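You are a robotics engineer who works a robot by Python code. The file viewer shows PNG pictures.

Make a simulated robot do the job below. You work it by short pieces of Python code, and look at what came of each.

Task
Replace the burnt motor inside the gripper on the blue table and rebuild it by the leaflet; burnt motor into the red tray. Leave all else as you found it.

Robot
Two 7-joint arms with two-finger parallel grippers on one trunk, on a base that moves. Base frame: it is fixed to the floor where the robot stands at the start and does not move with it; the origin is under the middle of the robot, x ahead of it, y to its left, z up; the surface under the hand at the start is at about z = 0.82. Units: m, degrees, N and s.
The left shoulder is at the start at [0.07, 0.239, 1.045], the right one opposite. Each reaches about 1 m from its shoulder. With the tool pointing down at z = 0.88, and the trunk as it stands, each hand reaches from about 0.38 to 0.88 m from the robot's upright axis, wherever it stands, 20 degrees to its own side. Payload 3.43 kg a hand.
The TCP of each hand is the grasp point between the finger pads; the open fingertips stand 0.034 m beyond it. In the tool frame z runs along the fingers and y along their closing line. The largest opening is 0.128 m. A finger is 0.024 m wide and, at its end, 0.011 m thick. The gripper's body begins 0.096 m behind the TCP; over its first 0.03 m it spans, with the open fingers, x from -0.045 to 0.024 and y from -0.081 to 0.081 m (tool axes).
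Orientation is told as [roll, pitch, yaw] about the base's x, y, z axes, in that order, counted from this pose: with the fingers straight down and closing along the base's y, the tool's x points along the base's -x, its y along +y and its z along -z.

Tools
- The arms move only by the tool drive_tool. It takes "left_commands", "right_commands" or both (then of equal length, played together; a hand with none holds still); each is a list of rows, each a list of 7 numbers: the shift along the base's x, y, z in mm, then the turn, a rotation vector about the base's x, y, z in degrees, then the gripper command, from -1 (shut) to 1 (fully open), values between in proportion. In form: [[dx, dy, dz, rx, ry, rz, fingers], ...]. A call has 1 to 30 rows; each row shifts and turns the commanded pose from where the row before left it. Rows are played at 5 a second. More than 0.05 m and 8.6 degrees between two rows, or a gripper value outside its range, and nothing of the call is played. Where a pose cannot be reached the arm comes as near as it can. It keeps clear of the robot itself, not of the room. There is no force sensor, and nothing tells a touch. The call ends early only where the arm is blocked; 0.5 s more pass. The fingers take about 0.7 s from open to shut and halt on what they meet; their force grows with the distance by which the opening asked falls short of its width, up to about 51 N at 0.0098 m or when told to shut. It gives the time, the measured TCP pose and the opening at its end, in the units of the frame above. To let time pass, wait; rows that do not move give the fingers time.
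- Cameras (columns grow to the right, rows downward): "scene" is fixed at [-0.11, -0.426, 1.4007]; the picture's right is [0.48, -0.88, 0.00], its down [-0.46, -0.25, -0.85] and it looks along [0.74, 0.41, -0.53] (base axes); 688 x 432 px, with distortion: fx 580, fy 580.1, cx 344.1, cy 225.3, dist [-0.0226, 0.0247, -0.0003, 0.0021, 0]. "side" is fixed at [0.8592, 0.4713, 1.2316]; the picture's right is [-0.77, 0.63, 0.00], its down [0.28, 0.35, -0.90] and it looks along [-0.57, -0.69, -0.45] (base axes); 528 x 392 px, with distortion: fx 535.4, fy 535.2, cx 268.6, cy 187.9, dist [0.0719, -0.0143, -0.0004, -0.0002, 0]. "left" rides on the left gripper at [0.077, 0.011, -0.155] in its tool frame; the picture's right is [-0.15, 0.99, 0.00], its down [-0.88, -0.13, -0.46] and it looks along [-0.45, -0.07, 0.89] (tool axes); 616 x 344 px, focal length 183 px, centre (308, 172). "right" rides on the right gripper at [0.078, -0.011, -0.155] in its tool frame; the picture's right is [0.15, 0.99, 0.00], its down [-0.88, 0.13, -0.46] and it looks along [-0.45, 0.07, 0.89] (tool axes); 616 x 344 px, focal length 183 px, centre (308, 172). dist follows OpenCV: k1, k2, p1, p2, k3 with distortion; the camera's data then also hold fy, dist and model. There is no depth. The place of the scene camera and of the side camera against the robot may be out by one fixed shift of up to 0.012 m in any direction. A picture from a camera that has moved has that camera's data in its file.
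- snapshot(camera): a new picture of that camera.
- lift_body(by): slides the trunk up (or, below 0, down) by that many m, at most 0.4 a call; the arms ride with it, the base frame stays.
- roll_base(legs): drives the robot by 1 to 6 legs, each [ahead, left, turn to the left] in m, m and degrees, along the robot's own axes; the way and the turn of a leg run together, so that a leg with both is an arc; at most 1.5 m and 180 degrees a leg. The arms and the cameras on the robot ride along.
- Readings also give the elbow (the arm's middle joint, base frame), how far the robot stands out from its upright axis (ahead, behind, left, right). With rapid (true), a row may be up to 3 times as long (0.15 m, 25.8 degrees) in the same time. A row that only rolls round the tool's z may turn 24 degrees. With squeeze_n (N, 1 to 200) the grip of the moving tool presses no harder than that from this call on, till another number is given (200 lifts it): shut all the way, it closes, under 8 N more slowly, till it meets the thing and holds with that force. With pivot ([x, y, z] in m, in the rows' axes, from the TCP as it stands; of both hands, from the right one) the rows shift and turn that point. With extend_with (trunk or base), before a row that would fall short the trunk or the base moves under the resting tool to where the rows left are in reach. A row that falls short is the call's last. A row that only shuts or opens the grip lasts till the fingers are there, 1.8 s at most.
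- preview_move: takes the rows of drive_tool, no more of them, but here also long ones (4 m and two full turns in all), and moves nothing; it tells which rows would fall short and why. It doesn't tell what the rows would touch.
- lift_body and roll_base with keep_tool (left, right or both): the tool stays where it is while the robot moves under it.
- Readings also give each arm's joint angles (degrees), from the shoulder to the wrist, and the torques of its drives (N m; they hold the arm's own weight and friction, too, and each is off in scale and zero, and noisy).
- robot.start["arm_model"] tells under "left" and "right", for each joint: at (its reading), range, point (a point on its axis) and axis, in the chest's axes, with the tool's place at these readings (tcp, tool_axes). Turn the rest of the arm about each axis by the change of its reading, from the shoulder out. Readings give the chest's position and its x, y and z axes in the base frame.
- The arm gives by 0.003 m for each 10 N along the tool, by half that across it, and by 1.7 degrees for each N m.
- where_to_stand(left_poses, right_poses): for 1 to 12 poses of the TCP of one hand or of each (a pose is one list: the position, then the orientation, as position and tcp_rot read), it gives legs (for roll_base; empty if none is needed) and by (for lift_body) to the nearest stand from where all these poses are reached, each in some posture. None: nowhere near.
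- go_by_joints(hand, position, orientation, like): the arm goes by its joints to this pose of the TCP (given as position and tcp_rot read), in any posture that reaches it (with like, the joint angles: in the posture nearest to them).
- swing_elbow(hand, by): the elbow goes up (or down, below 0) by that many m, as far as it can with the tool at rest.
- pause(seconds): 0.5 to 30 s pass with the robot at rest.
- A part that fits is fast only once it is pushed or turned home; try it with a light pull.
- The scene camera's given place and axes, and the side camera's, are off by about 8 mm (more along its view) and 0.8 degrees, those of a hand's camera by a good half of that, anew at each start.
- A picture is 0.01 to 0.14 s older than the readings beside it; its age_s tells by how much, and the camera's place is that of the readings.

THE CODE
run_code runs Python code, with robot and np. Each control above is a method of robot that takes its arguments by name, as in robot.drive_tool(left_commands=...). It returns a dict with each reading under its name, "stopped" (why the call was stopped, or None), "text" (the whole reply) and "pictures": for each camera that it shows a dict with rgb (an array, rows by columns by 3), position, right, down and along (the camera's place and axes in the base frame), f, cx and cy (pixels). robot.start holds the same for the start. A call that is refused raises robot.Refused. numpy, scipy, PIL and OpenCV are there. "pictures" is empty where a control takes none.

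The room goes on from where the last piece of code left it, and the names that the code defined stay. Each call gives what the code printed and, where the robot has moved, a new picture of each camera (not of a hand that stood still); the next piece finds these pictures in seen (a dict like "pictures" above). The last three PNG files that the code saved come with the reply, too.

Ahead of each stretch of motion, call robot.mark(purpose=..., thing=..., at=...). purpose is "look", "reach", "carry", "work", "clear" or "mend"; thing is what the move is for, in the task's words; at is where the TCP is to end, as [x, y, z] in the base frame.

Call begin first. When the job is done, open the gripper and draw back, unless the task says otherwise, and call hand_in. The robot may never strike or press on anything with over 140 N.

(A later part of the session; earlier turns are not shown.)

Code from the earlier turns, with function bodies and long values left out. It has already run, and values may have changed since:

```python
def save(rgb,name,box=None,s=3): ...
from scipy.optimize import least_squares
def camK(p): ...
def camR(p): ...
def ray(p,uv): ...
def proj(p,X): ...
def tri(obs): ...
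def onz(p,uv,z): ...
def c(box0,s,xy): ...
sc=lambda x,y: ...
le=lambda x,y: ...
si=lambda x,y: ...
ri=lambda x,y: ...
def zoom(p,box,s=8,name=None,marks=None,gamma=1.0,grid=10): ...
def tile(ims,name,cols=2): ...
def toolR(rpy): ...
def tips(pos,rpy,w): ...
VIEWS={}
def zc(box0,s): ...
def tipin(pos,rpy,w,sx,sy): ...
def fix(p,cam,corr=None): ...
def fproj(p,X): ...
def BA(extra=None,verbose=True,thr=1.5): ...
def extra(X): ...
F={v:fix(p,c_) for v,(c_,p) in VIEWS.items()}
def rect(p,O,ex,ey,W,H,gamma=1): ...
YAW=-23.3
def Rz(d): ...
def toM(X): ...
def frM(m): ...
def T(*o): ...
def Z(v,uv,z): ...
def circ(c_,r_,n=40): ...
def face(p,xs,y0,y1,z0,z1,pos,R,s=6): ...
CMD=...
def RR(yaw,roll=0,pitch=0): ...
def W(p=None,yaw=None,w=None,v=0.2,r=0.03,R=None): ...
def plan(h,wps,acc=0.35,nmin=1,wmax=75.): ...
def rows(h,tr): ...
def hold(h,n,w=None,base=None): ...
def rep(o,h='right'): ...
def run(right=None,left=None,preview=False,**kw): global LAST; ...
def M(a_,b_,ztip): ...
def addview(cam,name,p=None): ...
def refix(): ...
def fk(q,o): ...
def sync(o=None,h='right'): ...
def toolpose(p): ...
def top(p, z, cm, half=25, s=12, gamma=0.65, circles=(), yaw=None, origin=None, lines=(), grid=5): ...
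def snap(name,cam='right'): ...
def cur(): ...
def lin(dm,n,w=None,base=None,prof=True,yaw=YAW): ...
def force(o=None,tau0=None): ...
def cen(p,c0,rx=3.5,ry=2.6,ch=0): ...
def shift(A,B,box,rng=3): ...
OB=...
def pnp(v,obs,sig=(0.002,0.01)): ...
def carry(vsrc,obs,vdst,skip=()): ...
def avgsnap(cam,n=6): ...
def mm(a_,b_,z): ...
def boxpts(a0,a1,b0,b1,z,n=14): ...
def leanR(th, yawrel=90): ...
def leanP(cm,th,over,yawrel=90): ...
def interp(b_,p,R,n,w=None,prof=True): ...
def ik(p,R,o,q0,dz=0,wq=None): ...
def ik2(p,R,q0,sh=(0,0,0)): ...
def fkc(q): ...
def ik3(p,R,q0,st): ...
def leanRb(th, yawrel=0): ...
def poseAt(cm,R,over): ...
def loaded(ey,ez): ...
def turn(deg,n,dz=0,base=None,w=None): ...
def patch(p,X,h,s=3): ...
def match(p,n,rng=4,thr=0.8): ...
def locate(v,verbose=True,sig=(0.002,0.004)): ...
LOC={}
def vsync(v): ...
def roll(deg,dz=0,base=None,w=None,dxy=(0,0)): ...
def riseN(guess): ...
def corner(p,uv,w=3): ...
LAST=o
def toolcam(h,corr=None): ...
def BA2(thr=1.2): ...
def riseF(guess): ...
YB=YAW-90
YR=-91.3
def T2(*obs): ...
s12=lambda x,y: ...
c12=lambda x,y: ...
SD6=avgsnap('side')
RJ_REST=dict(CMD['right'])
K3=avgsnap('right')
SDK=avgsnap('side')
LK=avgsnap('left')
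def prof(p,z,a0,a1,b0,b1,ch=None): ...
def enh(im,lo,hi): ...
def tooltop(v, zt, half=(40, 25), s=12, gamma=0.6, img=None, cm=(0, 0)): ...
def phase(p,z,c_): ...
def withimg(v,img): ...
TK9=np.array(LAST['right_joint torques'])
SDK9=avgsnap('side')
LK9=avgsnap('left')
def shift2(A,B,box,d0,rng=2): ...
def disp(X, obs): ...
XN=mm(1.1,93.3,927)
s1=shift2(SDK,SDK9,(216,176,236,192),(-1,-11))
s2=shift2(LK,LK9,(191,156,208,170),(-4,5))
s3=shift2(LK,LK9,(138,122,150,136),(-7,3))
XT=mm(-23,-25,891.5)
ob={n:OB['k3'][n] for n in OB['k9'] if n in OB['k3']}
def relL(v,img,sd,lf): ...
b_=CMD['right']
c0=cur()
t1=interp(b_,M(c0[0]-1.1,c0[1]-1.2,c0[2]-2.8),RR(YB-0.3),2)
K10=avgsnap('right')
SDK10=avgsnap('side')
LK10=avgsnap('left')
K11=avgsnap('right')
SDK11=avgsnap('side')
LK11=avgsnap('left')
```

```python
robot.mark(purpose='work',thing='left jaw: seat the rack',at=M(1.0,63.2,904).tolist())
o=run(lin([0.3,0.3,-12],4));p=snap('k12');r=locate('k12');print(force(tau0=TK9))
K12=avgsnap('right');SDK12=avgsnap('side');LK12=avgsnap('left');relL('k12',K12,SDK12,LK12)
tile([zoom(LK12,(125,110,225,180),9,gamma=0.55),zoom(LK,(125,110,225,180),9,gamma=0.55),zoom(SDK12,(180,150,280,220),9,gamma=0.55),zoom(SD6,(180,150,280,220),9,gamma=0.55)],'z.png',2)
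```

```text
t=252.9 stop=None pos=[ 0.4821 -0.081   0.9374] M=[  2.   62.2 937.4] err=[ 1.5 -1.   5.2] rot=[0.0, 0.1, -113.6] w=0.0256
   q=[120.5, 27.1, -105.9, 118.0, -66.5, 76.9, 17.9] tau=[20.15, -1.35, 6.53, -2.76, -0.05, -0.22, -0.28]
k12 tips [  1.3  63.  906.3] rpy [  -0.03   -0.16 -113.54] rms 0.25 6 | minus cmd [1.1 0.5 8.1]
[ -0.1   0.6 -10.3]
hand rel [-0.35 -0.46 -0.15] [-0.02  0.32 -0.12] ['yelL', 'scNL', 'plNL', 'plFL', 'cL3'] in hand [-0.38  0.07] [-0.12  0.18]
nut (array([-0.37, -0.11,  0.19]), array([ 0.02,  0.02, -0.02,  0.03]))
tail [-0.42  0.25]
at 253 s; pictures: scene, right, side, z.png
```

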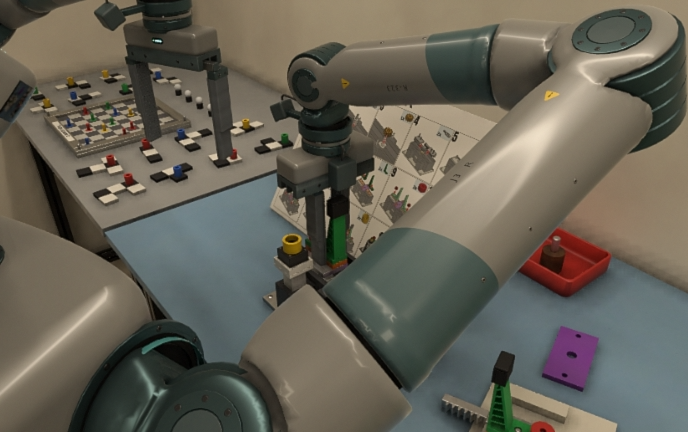

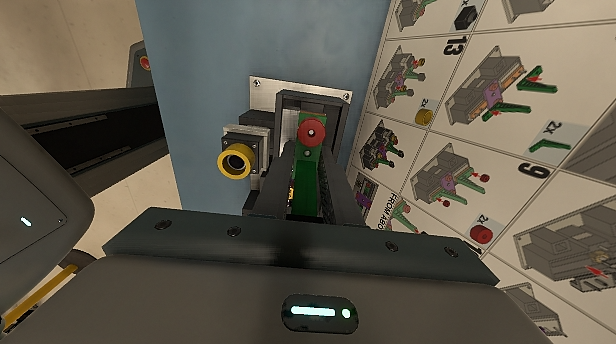

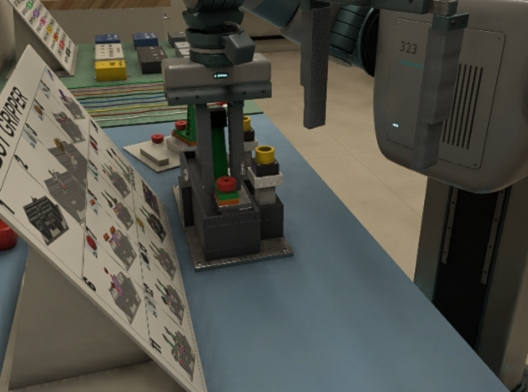

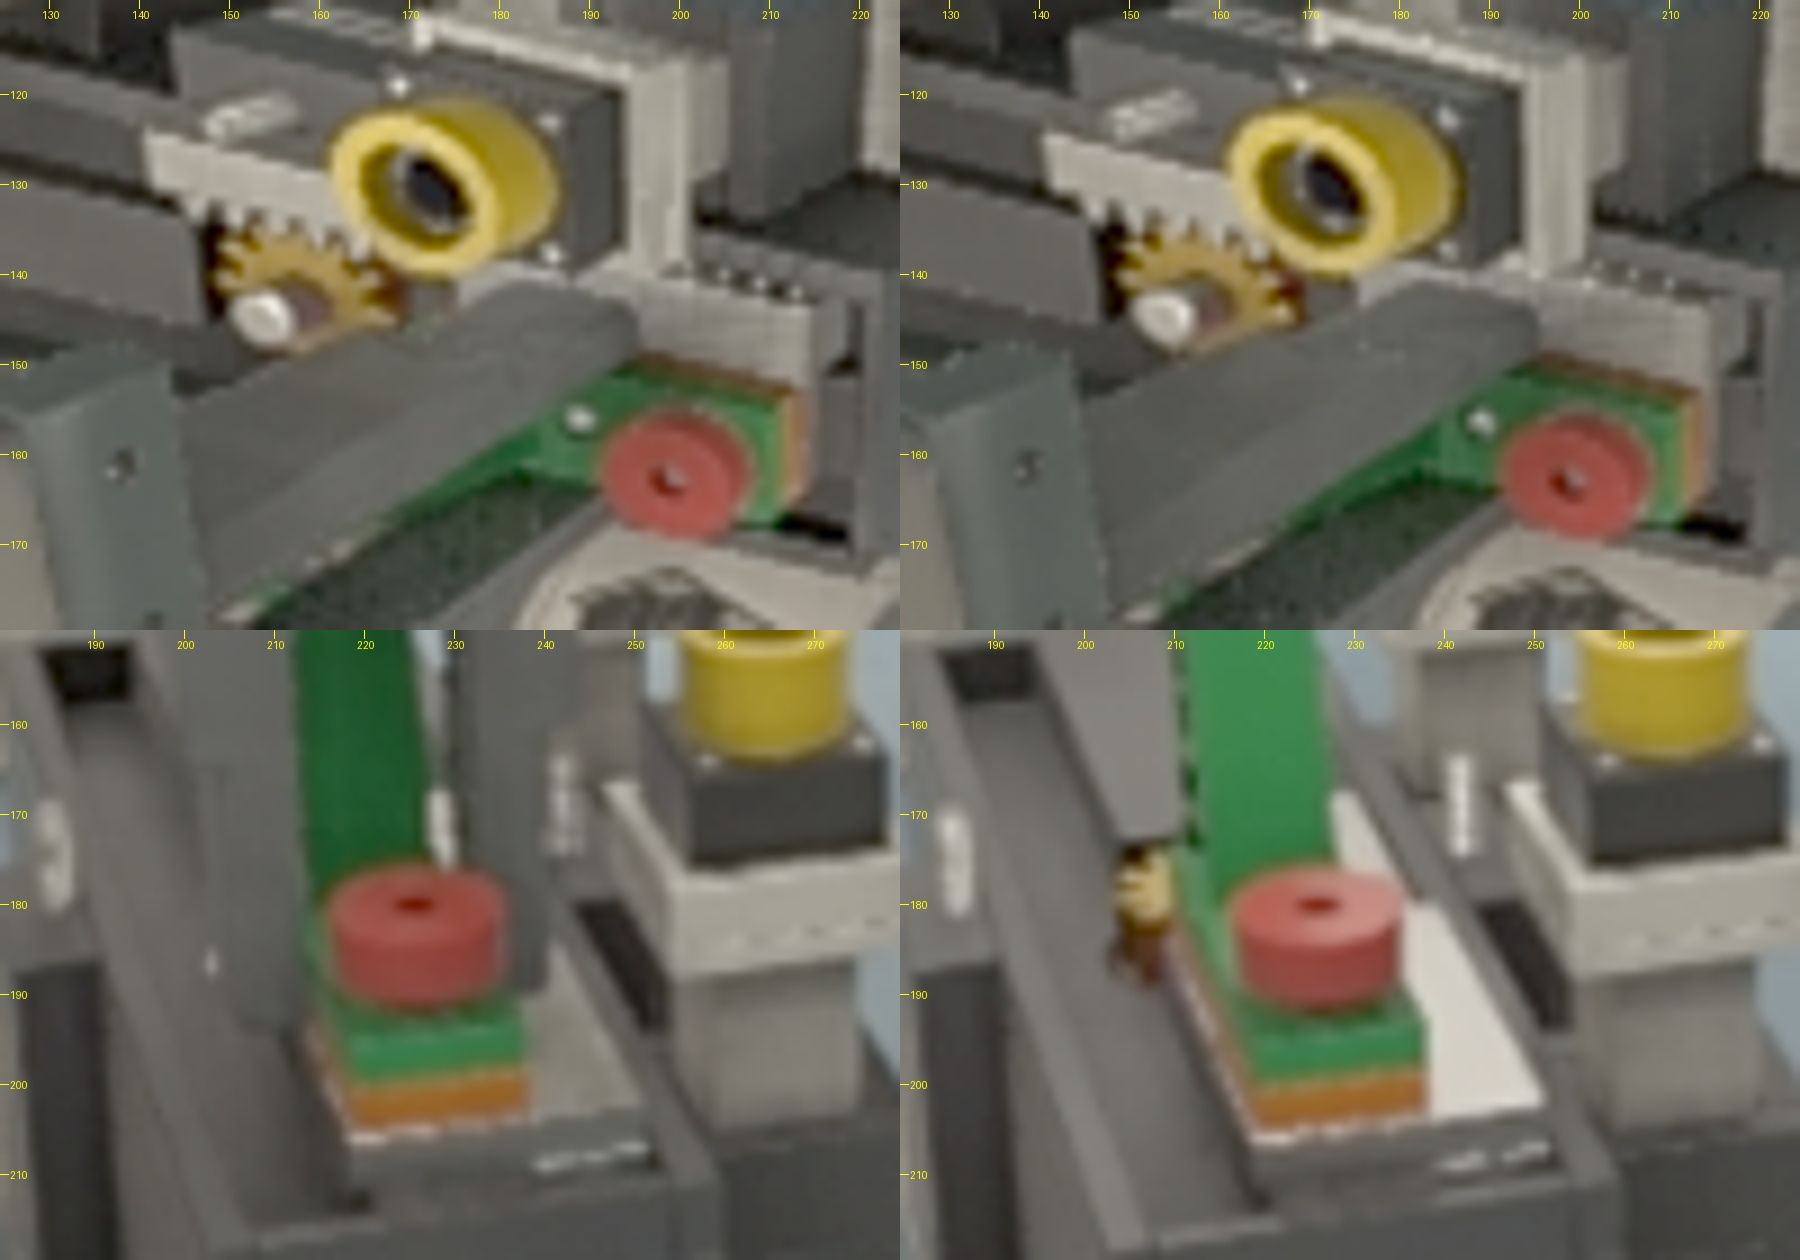

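```python
robot.mark(purpose='clear',thing='left jaw in the housing',at=M(0.8,63,1030).tolist())
t1=lin([0.3,0,4.5],1,w=0.023);t1+=hold('right',1,0.038,t1[-1])
o=run(t1);p=snap('k13');r=locate('k13');SDK13=avgsnap('side');LK13=avgsnap('left')
print('nut vs K3',disp(XN,[(SDK,shift(SDK,SDK13,(218,176,234,192))),(LK,shift(LK,LK13,(191,156,208,170)))]),'tail',shift(LK,LK13,(138,122,150,134)))
c0=cur();PRr=RJ_REST['p'].copy();print(PRr)
tr=plan('right',[W(M(c0[0],c0[1]+1,1035),YB,v=0.18,r=0.022),W(M(0.6,-20,1035),YB,v=0.25,r=0.03),W([PRr[0],PRr[1],1.035],YR,v=0.25,r=0.035),W(PRr+[0,0,0.004],YR,v=0.15)])
for i,t in enumerate(tr): t['w']=0.038 if (toM(t['p'])[1]>0.0) else 0.044
for t in tr: print(t['p'].round(3),(toM(t['p'])*1000-[0,0,34]).round(1),round(t['w'],4))
```

```text
t=253.8 stop=None pos=[ 0.4834 -0.0803  0.9377] M=[  2.9  63.3 937.7] err=[ 2.5 -0.2  1. ] rot=[-0.1, 0.1, -113.5] w=0.0385
   q=[120.5, 27.1, -105.8, 117.8, -66.4, 77.0, 17.8] tau=[24.73, -1.17, 8.87, -3.8, 0.0, 0.0, -0.23]
k13 tips [  2.1  63.2 905.4] rpy [  -0.06    0.07 -113.4 ] rms 0.25 4 | minus cmd [1.6 0.7 2.7]
nut vs K3 (array([ 1.48, -1.46, -1.66]), array([ 0.21,  0.18, -0.22,  0.28])) tail [-0.13 -0.08]
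[ 0.3433 -0.3955  0.8805]
[ 0.481 -0.08   0.943] [  0.5  62.5 909.3] 0.038
[ 0.481 -0.08   0.963] [  0.5  62.7 929. ] 0.038
[ 0.481 -0.08   0.995] [  0.5  62.9 961.1] 0.038
[ 0.481 -0.079  1.03 ] [  0.5  63.2 996. ] 0.038
[ 0.48  -0.083  1.061] [   0.5   59.8 1027.3] 0.038
[ 0.467 -0.112  1.069] [   0.5   27.6 1035. ] 0.038
[ 0.448 -0.157  1.068] [   0.5  -20.7 1034. ] 0.044
[ 0.429 -0.201  1.063] [   0.3  -68.8 1028.7] 0.044
[ 0.409 -0.245  1.056] [  -0.  -116.9 1022.4] 0.044
[ 0.39  -0.289  1.05 ] [  -0.3 -165.  1016.2] 0.044
[ 0.371 -0.333  1.044] [  -0.7 -213.  1009.9] 0.044
[ 0.353 -0.373  1.037] [  -0.9 -256.6 1003.4] 0.044
[ 0.345 -0.391  1.022] [  -1.1 -276.5  988.4] 0.044
[ 0.343 -0.396  0.998] [  -1.1 -281.6  963.8] 0.044
[ 0.343 -0.396  0.969] [  -1.1 -281.6  934.7] 0.044
[ 0.343 -0.396  0.94 ] [  -1.1 -281.6  905.6] 0.044
[ 0.343 -0.396  0.911] [  -1.1 -281.6  876.8] 0.044
[ 0.343 -0.396  0.891] [  -1.1 -281.6  857.1] 0.044
[ 0.343 -0.396  0.884] [  -1.1 -281.6  850.5] 0.044
at 254 s; pictures: scene, right, side
```

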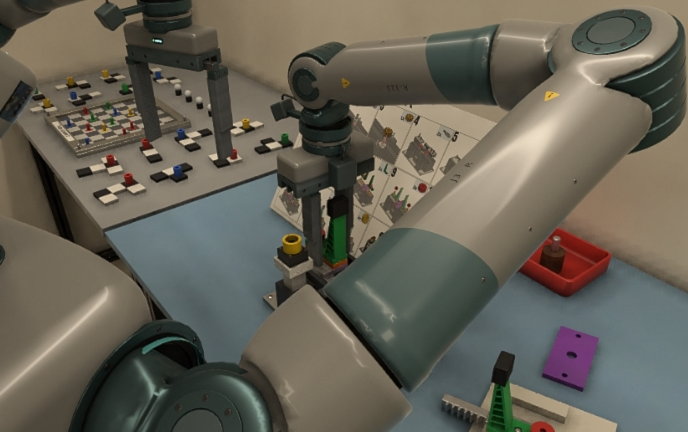

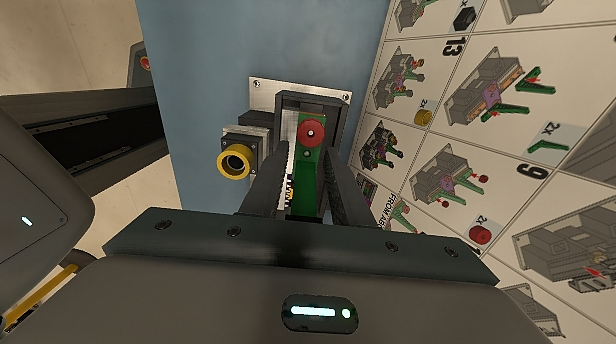

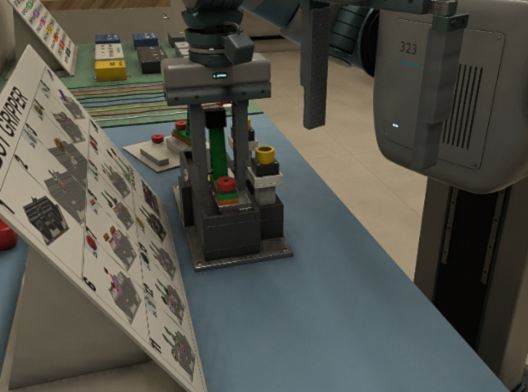

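```python
robot.mark(purpose='reach',thing='right jaw (rack with finger)',at=PRr.tolist())
o=run(tr);p=snap('j8');print(toolpose(VIEWS['j8'][1])[0],toolpose(VIEWS['j7'][1])[0])
J8=avgsnap('right');SD15=avgsnap('side');LP15=avgsnap('left')
print('left jaw vs first place: nut',shift(SD6,SD15,(216,176,236,192)),'foot',shift(SD6,SD15,(216,192,252,210)),'pad',shift(SD6,SD15,(203,106,228,130)),'tail',shift(SD6,SD15,(225,165,236,178)))
print('right jaw vs grip: tail',shift(F['j4'],J8,(330,58,355,115),6),'pad',shift(F['j4'],J8,(292,155,332,195),8),'foot',shift(F['j4'],J8,(296,122,338,140),6))
tile([zoom(J8,(260,50,380,210),6,gamma=0.6),zoom(F['j6'],(260,50,380,210),6,gamma=0.6)],'z.png',2)
```

```text
t=258.8 stop=None pos=[ 0.3434 -0.3958  0.886 ] M=[  -0.9 -281.8  886. ] err=[ 0.1 -0.3  1.5] rot=[0.0, 0.0, -91.3] w=0.0444
   q=[117.2, 84.1, -102.0, 142.3, -76.5, 96.9, -30.1] tau=[10.93, -8.5, 7.97, -1.82, 0.12, 0.01, -0.18]
[ 0.3432 -0.3966  0.8877] [ 0.3446 -0.395   0.8814]
left jaw vs first place: nut [-0.4  -0.03] foot [-0.38 -0.04] pad [-0.38  0.06] tail [-0.38 -0.05]
right jaw vs grip: tail [ 0.07 -1.64] pad [ 1.52 -5.24] foot [ 0.32 -2.21]
at 259 s; pictures: scene, right, side, z.png
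```

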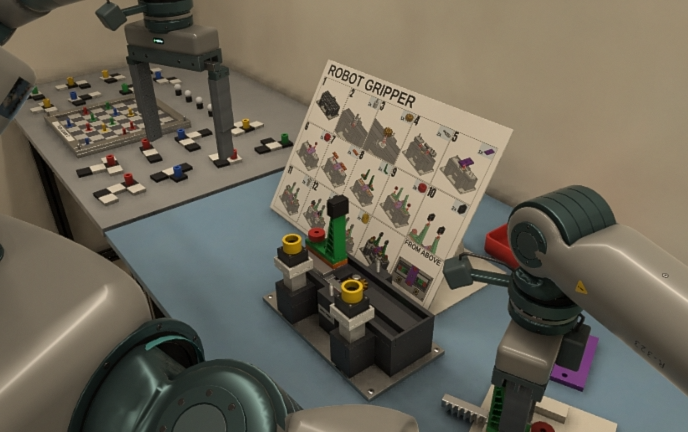

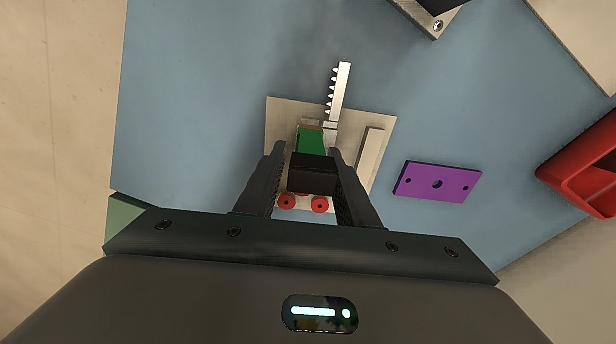

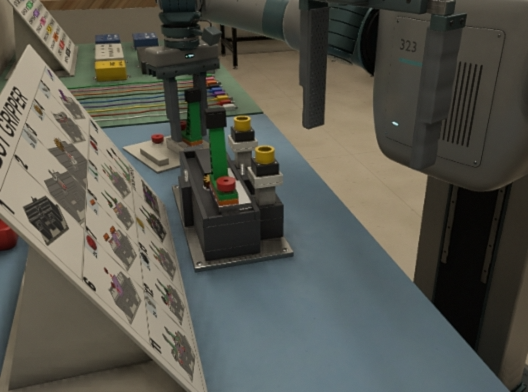

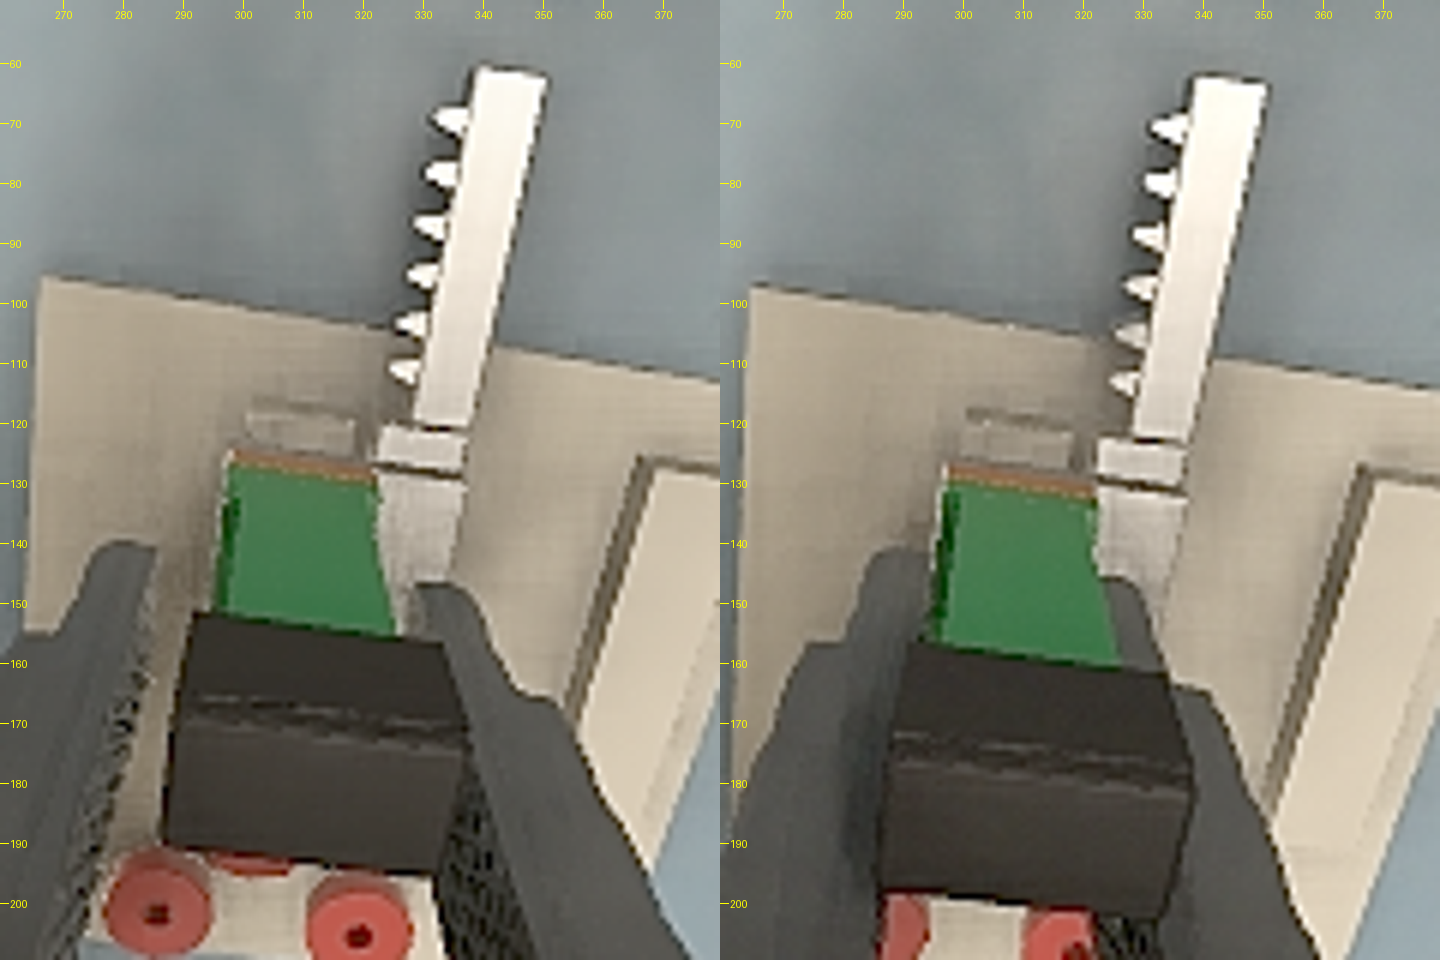

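```python
t1=lin([0.3,1.4,-4.3],2,yaw=0,w=0.034)
o=run(t1+hold('right',1,0.0,t1[-1]));p=snap('j9');print(toolpose(VIEWS['j9'][1])[0])
J9=avgsnap('right')
print('right jaw vs grip: tail',shift(F['j4'],J9,(330,58,355,115),4),'pad',shift(F['j4'],J9,(292,155,332,195),4),'foot',shift(F['j4'],J9,(296,122,338,140),4))
robot.mark(purpose='carry',thing='right jaw: rack into the far channel, meshing with the pinion',at=M(0.8,-63.3,904).tolist())
p0=CMD['right']['p']
tr=plan('right',[W([p0[0],p0[1],0.903],YR,v=0.06,r=0),W([p0[0],p0[1],0.962],YR,v=0.15,r=0.035),W(M(0,-160,950),YB,v=0.16,r=0.03),W(M(0.6,-63.5,950),YB,v=0.14,r=0.016),W(M(0.6,-63.5,918.5),YB,v=0.05)])
print(len(tr),run(tr,preview=True))
for t in tr:
    Rm=(t['R']*RR(YB).inv()).as_matrix()@Rz(YAW); tail=t['p']+Rm@np.array([0.018,0.091,0])
    print((toM(t['p'])*1000-[0,0,34]).round(1),t['R'].as_euler('xyz',degrees=True)[2].round(1),'tail',(toM(tail)*1000)[:2].round(0))
print(LOC['j1'][1:],LOC['j2'][1:],[(toM(LOC[v][1])*1000-[0,0,34]).round(2) for v in('j1','j2','j3')],list(OB['j2']))
```

```text
t=260.0 stop=None pos=[ 0.3427 -0.3933  0.8814] M=[  -2.5 -279.8  881.4] err=[-0.9  0.8  1.2] rot=[-0.1, 0.1, -91.3] w=0.0251
   q=[116.4, 83.7, -102.3, 142.4, -77.2, 96.1, -29.7] tau=[10.32, -8.42, 7.74, -1.82, 0.18, -0.23, -0.18]
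[ 0.3451 -0.3926  0.8821]
right jaw vs grip: tail [0.08 1.51] pad [-0.69  1.83] foot [-0.05  1.26]
16 every row is in reach
[  -1.4 -280.2  852.9] -91.3 tail [ -19. -189.]
[  -1.4 -280.2  864.8] -91.3 tail [ -19. -189.]
[  -1.4 -280.2  879.6] -91.3 tail [ -19. -189.]
[  -1.4 -279.7  906.1] -91.3 tail [ -19. -189.]
[  -1.2 -268.1  926.5] -92.9 tail [ -16. -177.]
[  -0.9 -240.5  935.3] -98.6 tail [  -7. -148.]
[  -0.6 -209.3  941. ] -104.3 tail [   3. -117.]
[  -0.2 -178.1  946.5] -110.0 tail [ 12. -86.]
[   0.1 -148.8  949.5] -113.3 tail [ 18. -58.]
[   0.2 -121.   950. ] -113.3 tail [ 18. -30.]
[  0.4 -93.3 950. ] -113.3 tail [18. -2.]
[  0.6 -71.3 948.5] -113.3 tail [19. 20.]
[  0.6 -65.3 942.9] -113.3 tail [19. 26.]
[  0.6 -63.5 934.7] -113.3 tail [19. 27.]
[  0.6 -63.5 924.8] -113.3 tail [19. 27.]
[  0.6 -63.5 918.5] -113.3 tail [19. 27.]
(array([ 0.4306, -0.1945,  0.9612]), array([   0.1358,   -0.0875, -113.1482])) (array([ 0.4321, -0.1949,  0.938 ]), array([  -0.0863,    0.0011, -113.1064])) [array([ -0.41, -62.4 , 927.17]), array([  1.09, -62.22, 904.01]), array([  0.97, -63.21, 909.04])] ['yelR', 'cR3', 'cR4', 'cR2', 'studN', 'studF']
at 260 s; pictures: scene, right, side
```

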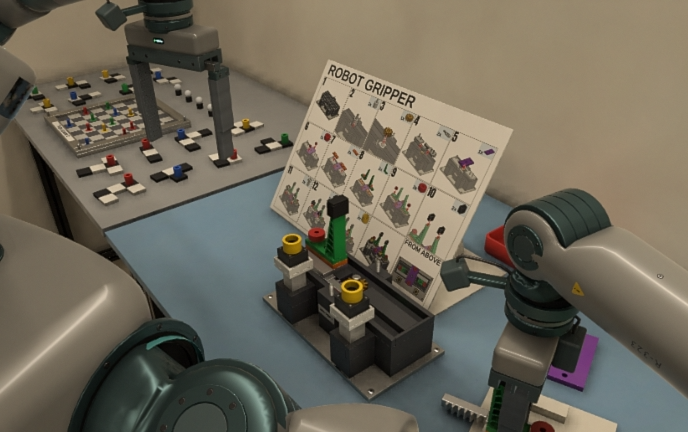

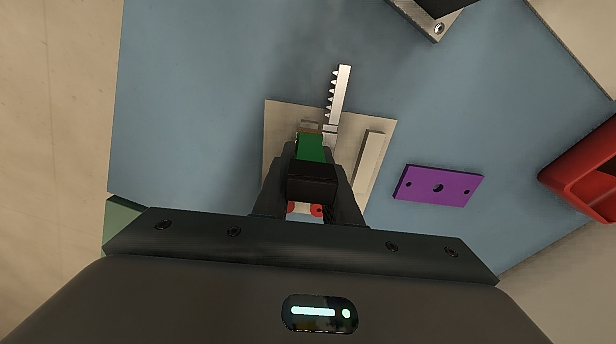

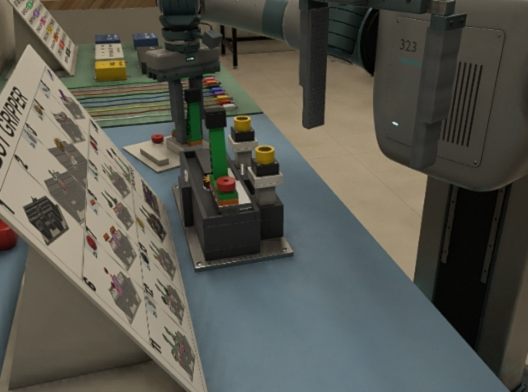

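```python
tr=plan('right',[W([p0[0],p0[1],0.903],YR,v=0.06,r=0),W([p0[0],p0[1],0.962],YR,v=0.15,r=0.035),W(M(0,-160,950),YB,v=0.16,r=0.03),W(M(0.6,-61.3,950),YB,v=0.14,r=0.016),W(M(0.6,-61.3,918.5),YB,v=0.05)])
o=run(tr);p=snap('j10');print(toM(toolpose(VIEWS['j10'][1])[0])*1000-[0,0,34]);r=locate('j10');print(list(OB['j10']));TJ=np.array(LAST['right_joint torques'])
J10=avgsnap('right')
def viewR(v,img,name='z.png'):
    q=withimg(v,img);zt=(toM(LOC[v][1])[2]*1000-34)
    ztop=891.5+(zt-904.0)+DZR
    print('in hand: tail',shift(F['j2'],img,(338,60,353,70),4),shift(J9,img,(336,64,350,118),4),'pad',shift(F['j2'],img,(292,155,332,195),4))
    print('pinion',phase(q,891.5,(0.7,0.7)))
    tile([top(q,ztop,(5,0),half=(40,40),s=10,gamma=0.55),top(q,891.5,(5,0),half=(40,40),s=10,gamma=0.55),top(LOC['j2'][0],891.5,(5,0),half=(40,40),s=10,gamma=0.55)],name,2)
DZR=0.0
viewR('j10',J10)
```

```text
t=263.7 stop=None pos=[ 0.4317 -0.193   0.9556] M=[ -0.  -60.7 955.6] err=[-0.3  0.8  3.1] rot=[-0.1, 0.0, -113.4] w=0.0251
   q=[122.8, 44.9, -103.0, 130.2, -65.7, 83.8, 14.7] tau=[20.88, -4.88, 8.72, -3.61, -0.1, -0.14, -0.2]
[  0.236  -60.7308 920.9236]
j10 tips [ -0.3 -60.2 921.3] rpy [  -0.07   -0.07 -113.32] rms 0.24 5 | minus cmd [-0.9  1.1  2.8]
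['yelR', 'cR3', 'cR4', 'studN', 'studF']
in hand: tail [-0.04  1.56] [-0.   -0.08] pad [-0.35  1.95]
pinion (np.float64(-0.53), array([66.95,  0.7 , -0.3 ]))
at 264 s; pictures: scene, right, side, z.png
```

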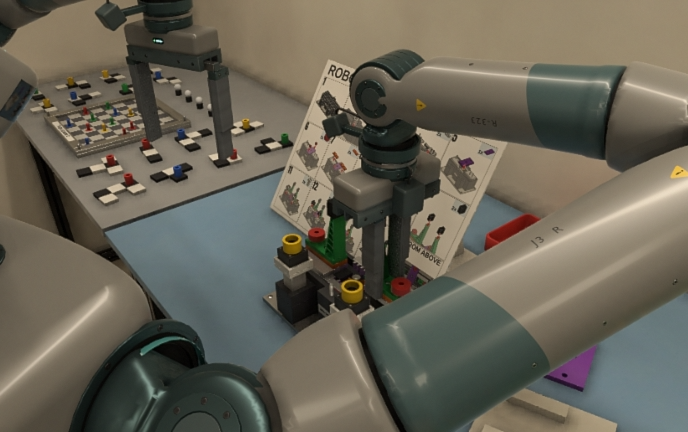

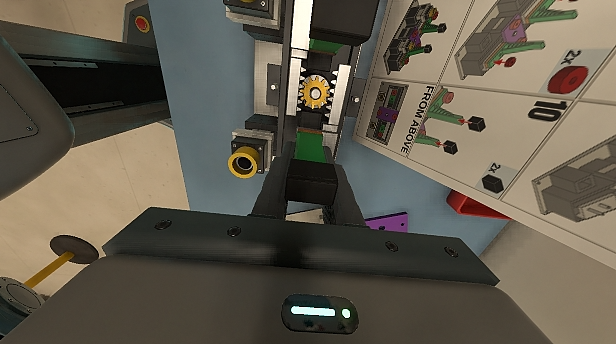

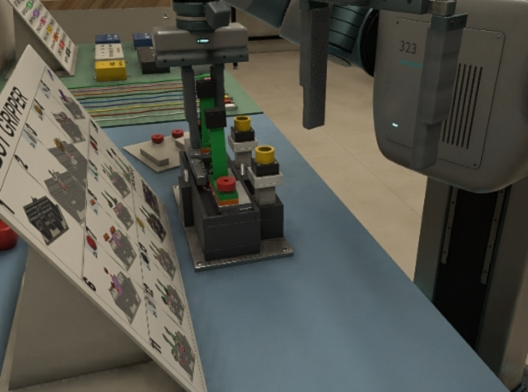

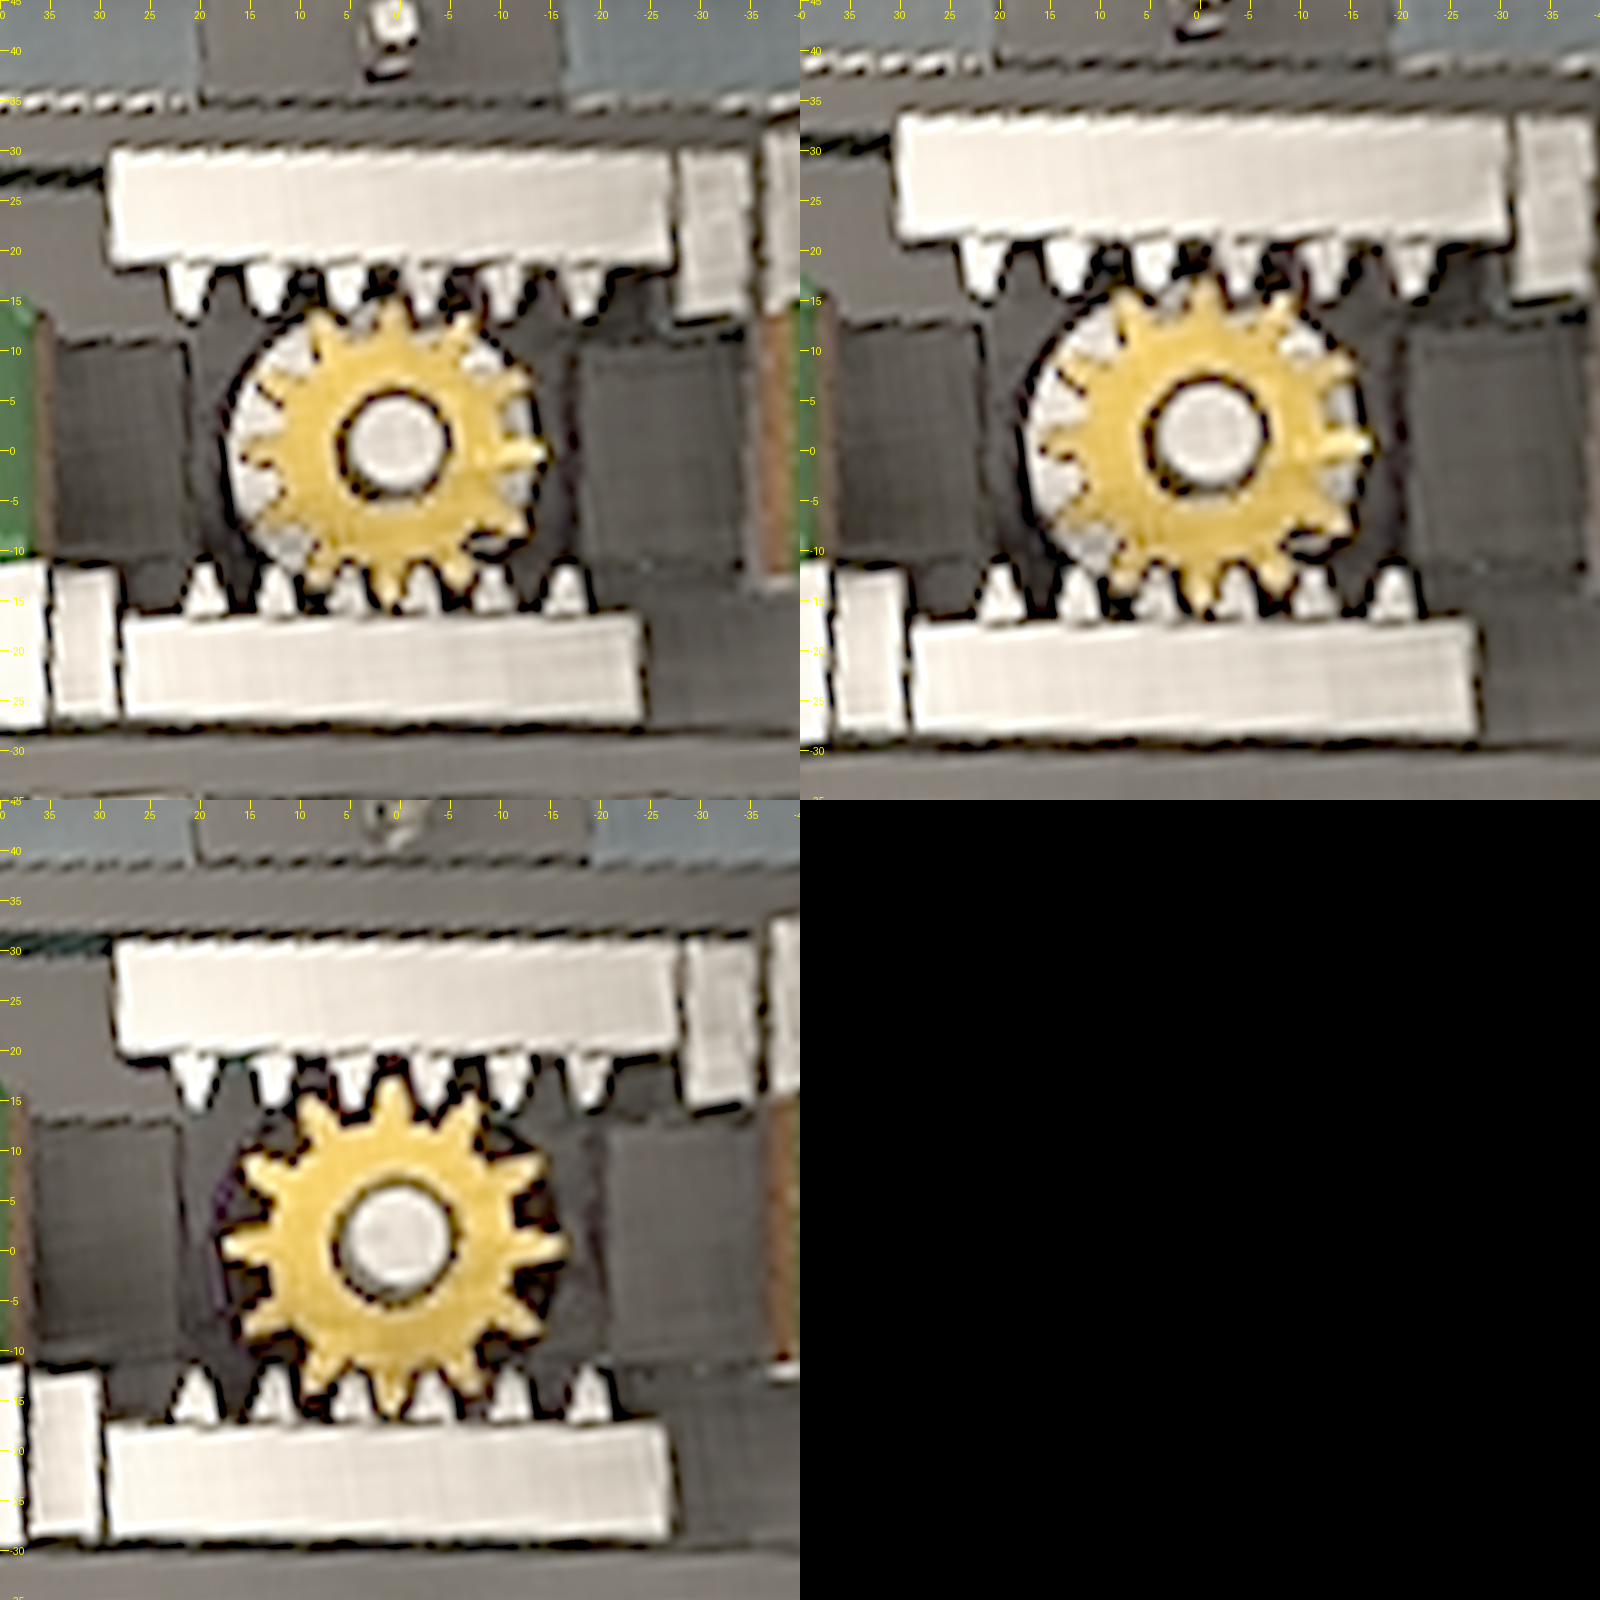

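```python
o=run(lin([0.7,-1.6,-3.3],2));p=snap('j11');r=locate('j11');print(force(tau0=TJ))
J11=avgsnap('right');viewR('j11',J11)
```

```text
t=264.7 stop=None pos=[ 0.4324 -0.1938  0.9521] M=[  0.9 -61.1 952.1] err=[0.4 1.8 2.9] rot=[-0.1, 0.0, -113.4] w=0.0251
   q=[122.4, 45.2, -103.1, 130.4, -66.2, 83.7, 14.5] tau=[20.96, -3.92, 8.78, -3.69, -0.03, -0.05, -0.22]
j11 tips [  1.2 -61.6 917.8] rpy [  -0.18   -0.01 -113.27] rms 0.33 6 | minus cmd [-0.1  1.3  2.6]
[-0.  -0.6  0.6]
in hand: tail [-0.04  1.55] [-0.01 -0.08] pad [-0.34  1.96]
pinion (np.float64(-0.6), array([70.46,  0.95, -0.05]))
at 265 s; pictures: scene, right, side, z.png
```

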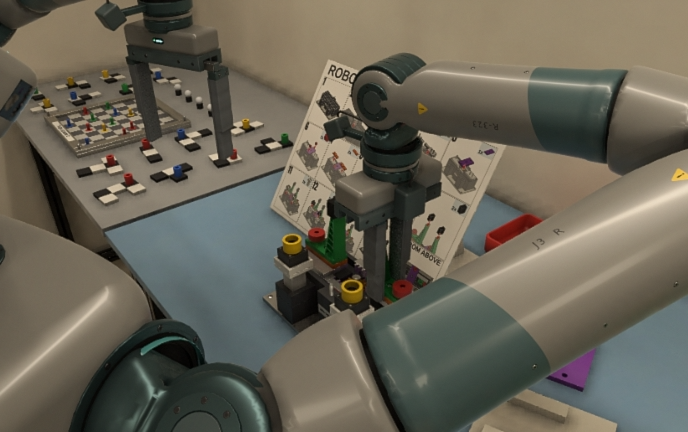

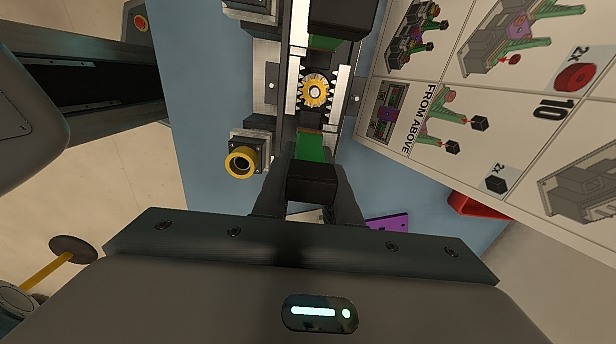

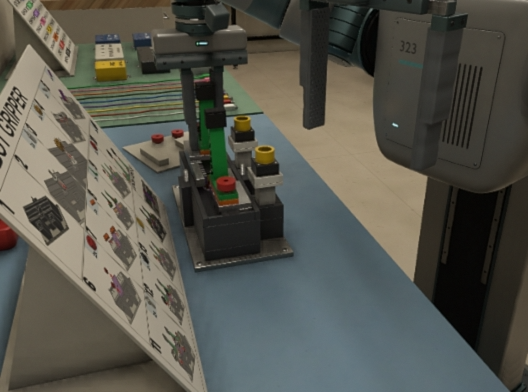

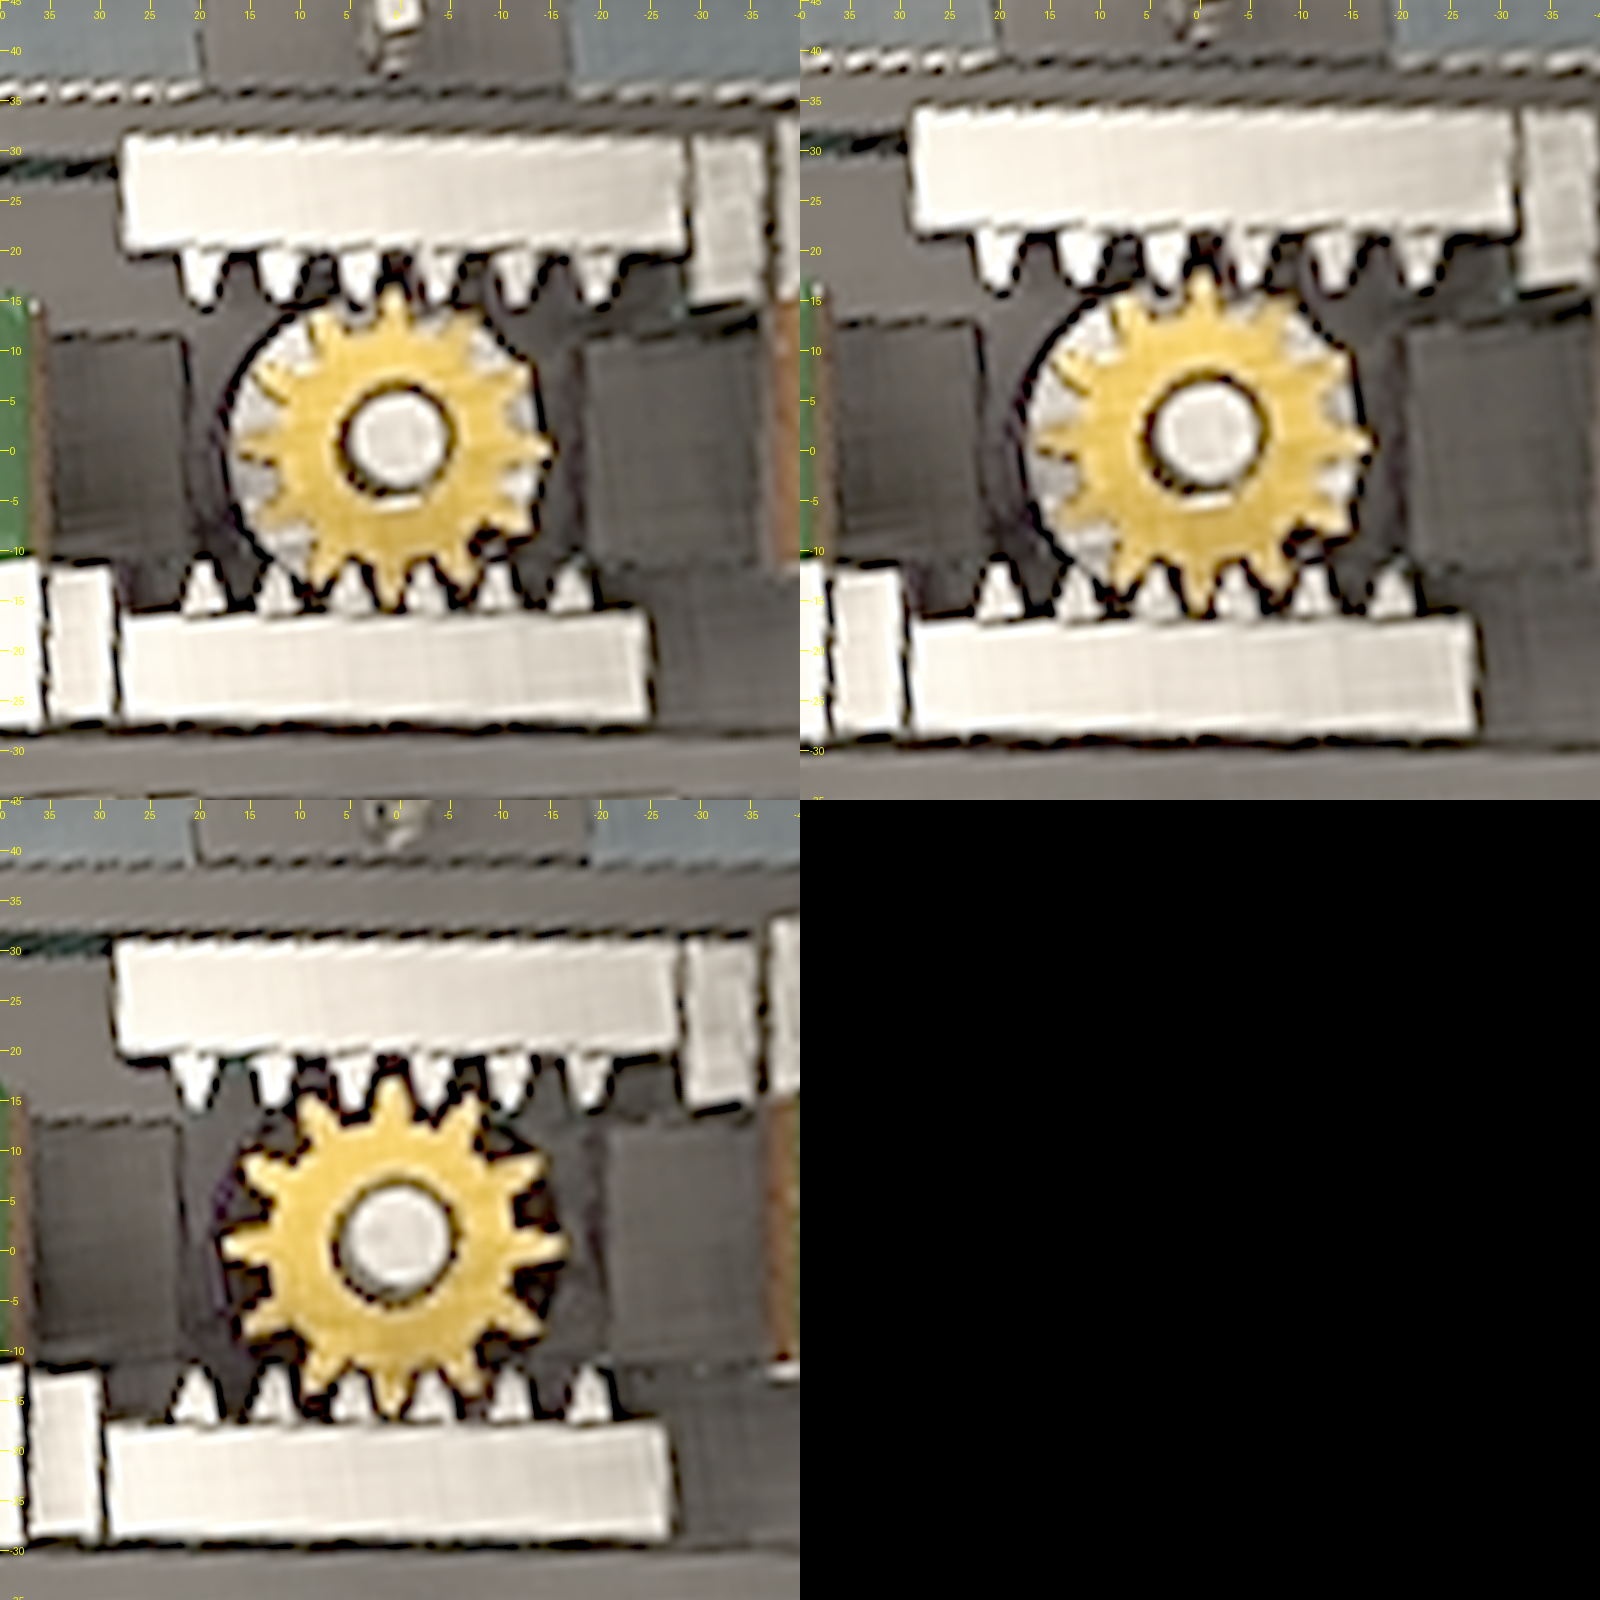

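```python
t1=lin([-0.45,0,-1],1);t1+=lin([0,0,-5],2,base=t1[-1])
o=run(t1);p=snap('j12');r=locate('j12');print(force(tau0=TJ))
J12=avgsnap('right');viewR('j12',J12)
```

```text
t=265.8 stop=None pos=[ 0.4318 -0.1946  0.9451] M=[  0.7 -62.1 945.1] err=[0.2 0.8 1.9] rot=[-0.2, 0.0, -113.3] w=0.0251
   q=[121.8, 45.3, -103.4, 130.8, -66.9, 83.3, 14.7] tau=[20.94, -4.93, 8.75, -4.24, -0.28, -0.13, -0.13]
j12 tips [  0.7 -62.4 911.8] rpy [  -0.25    0.   -113.26] rms 0.26 5 | minus cmd [-0.1  0.5  2.6]
[0.8 0.2 0.2]
in hand: tail [-0.08  1.53] [-0.03 -0.1 ] pad [-0.33  1.95]
pinion (np.float64(-0.82), array([70.59,  0.7 , -0.05]))
at 266 s; pictures: scene, right, side, z.png
```

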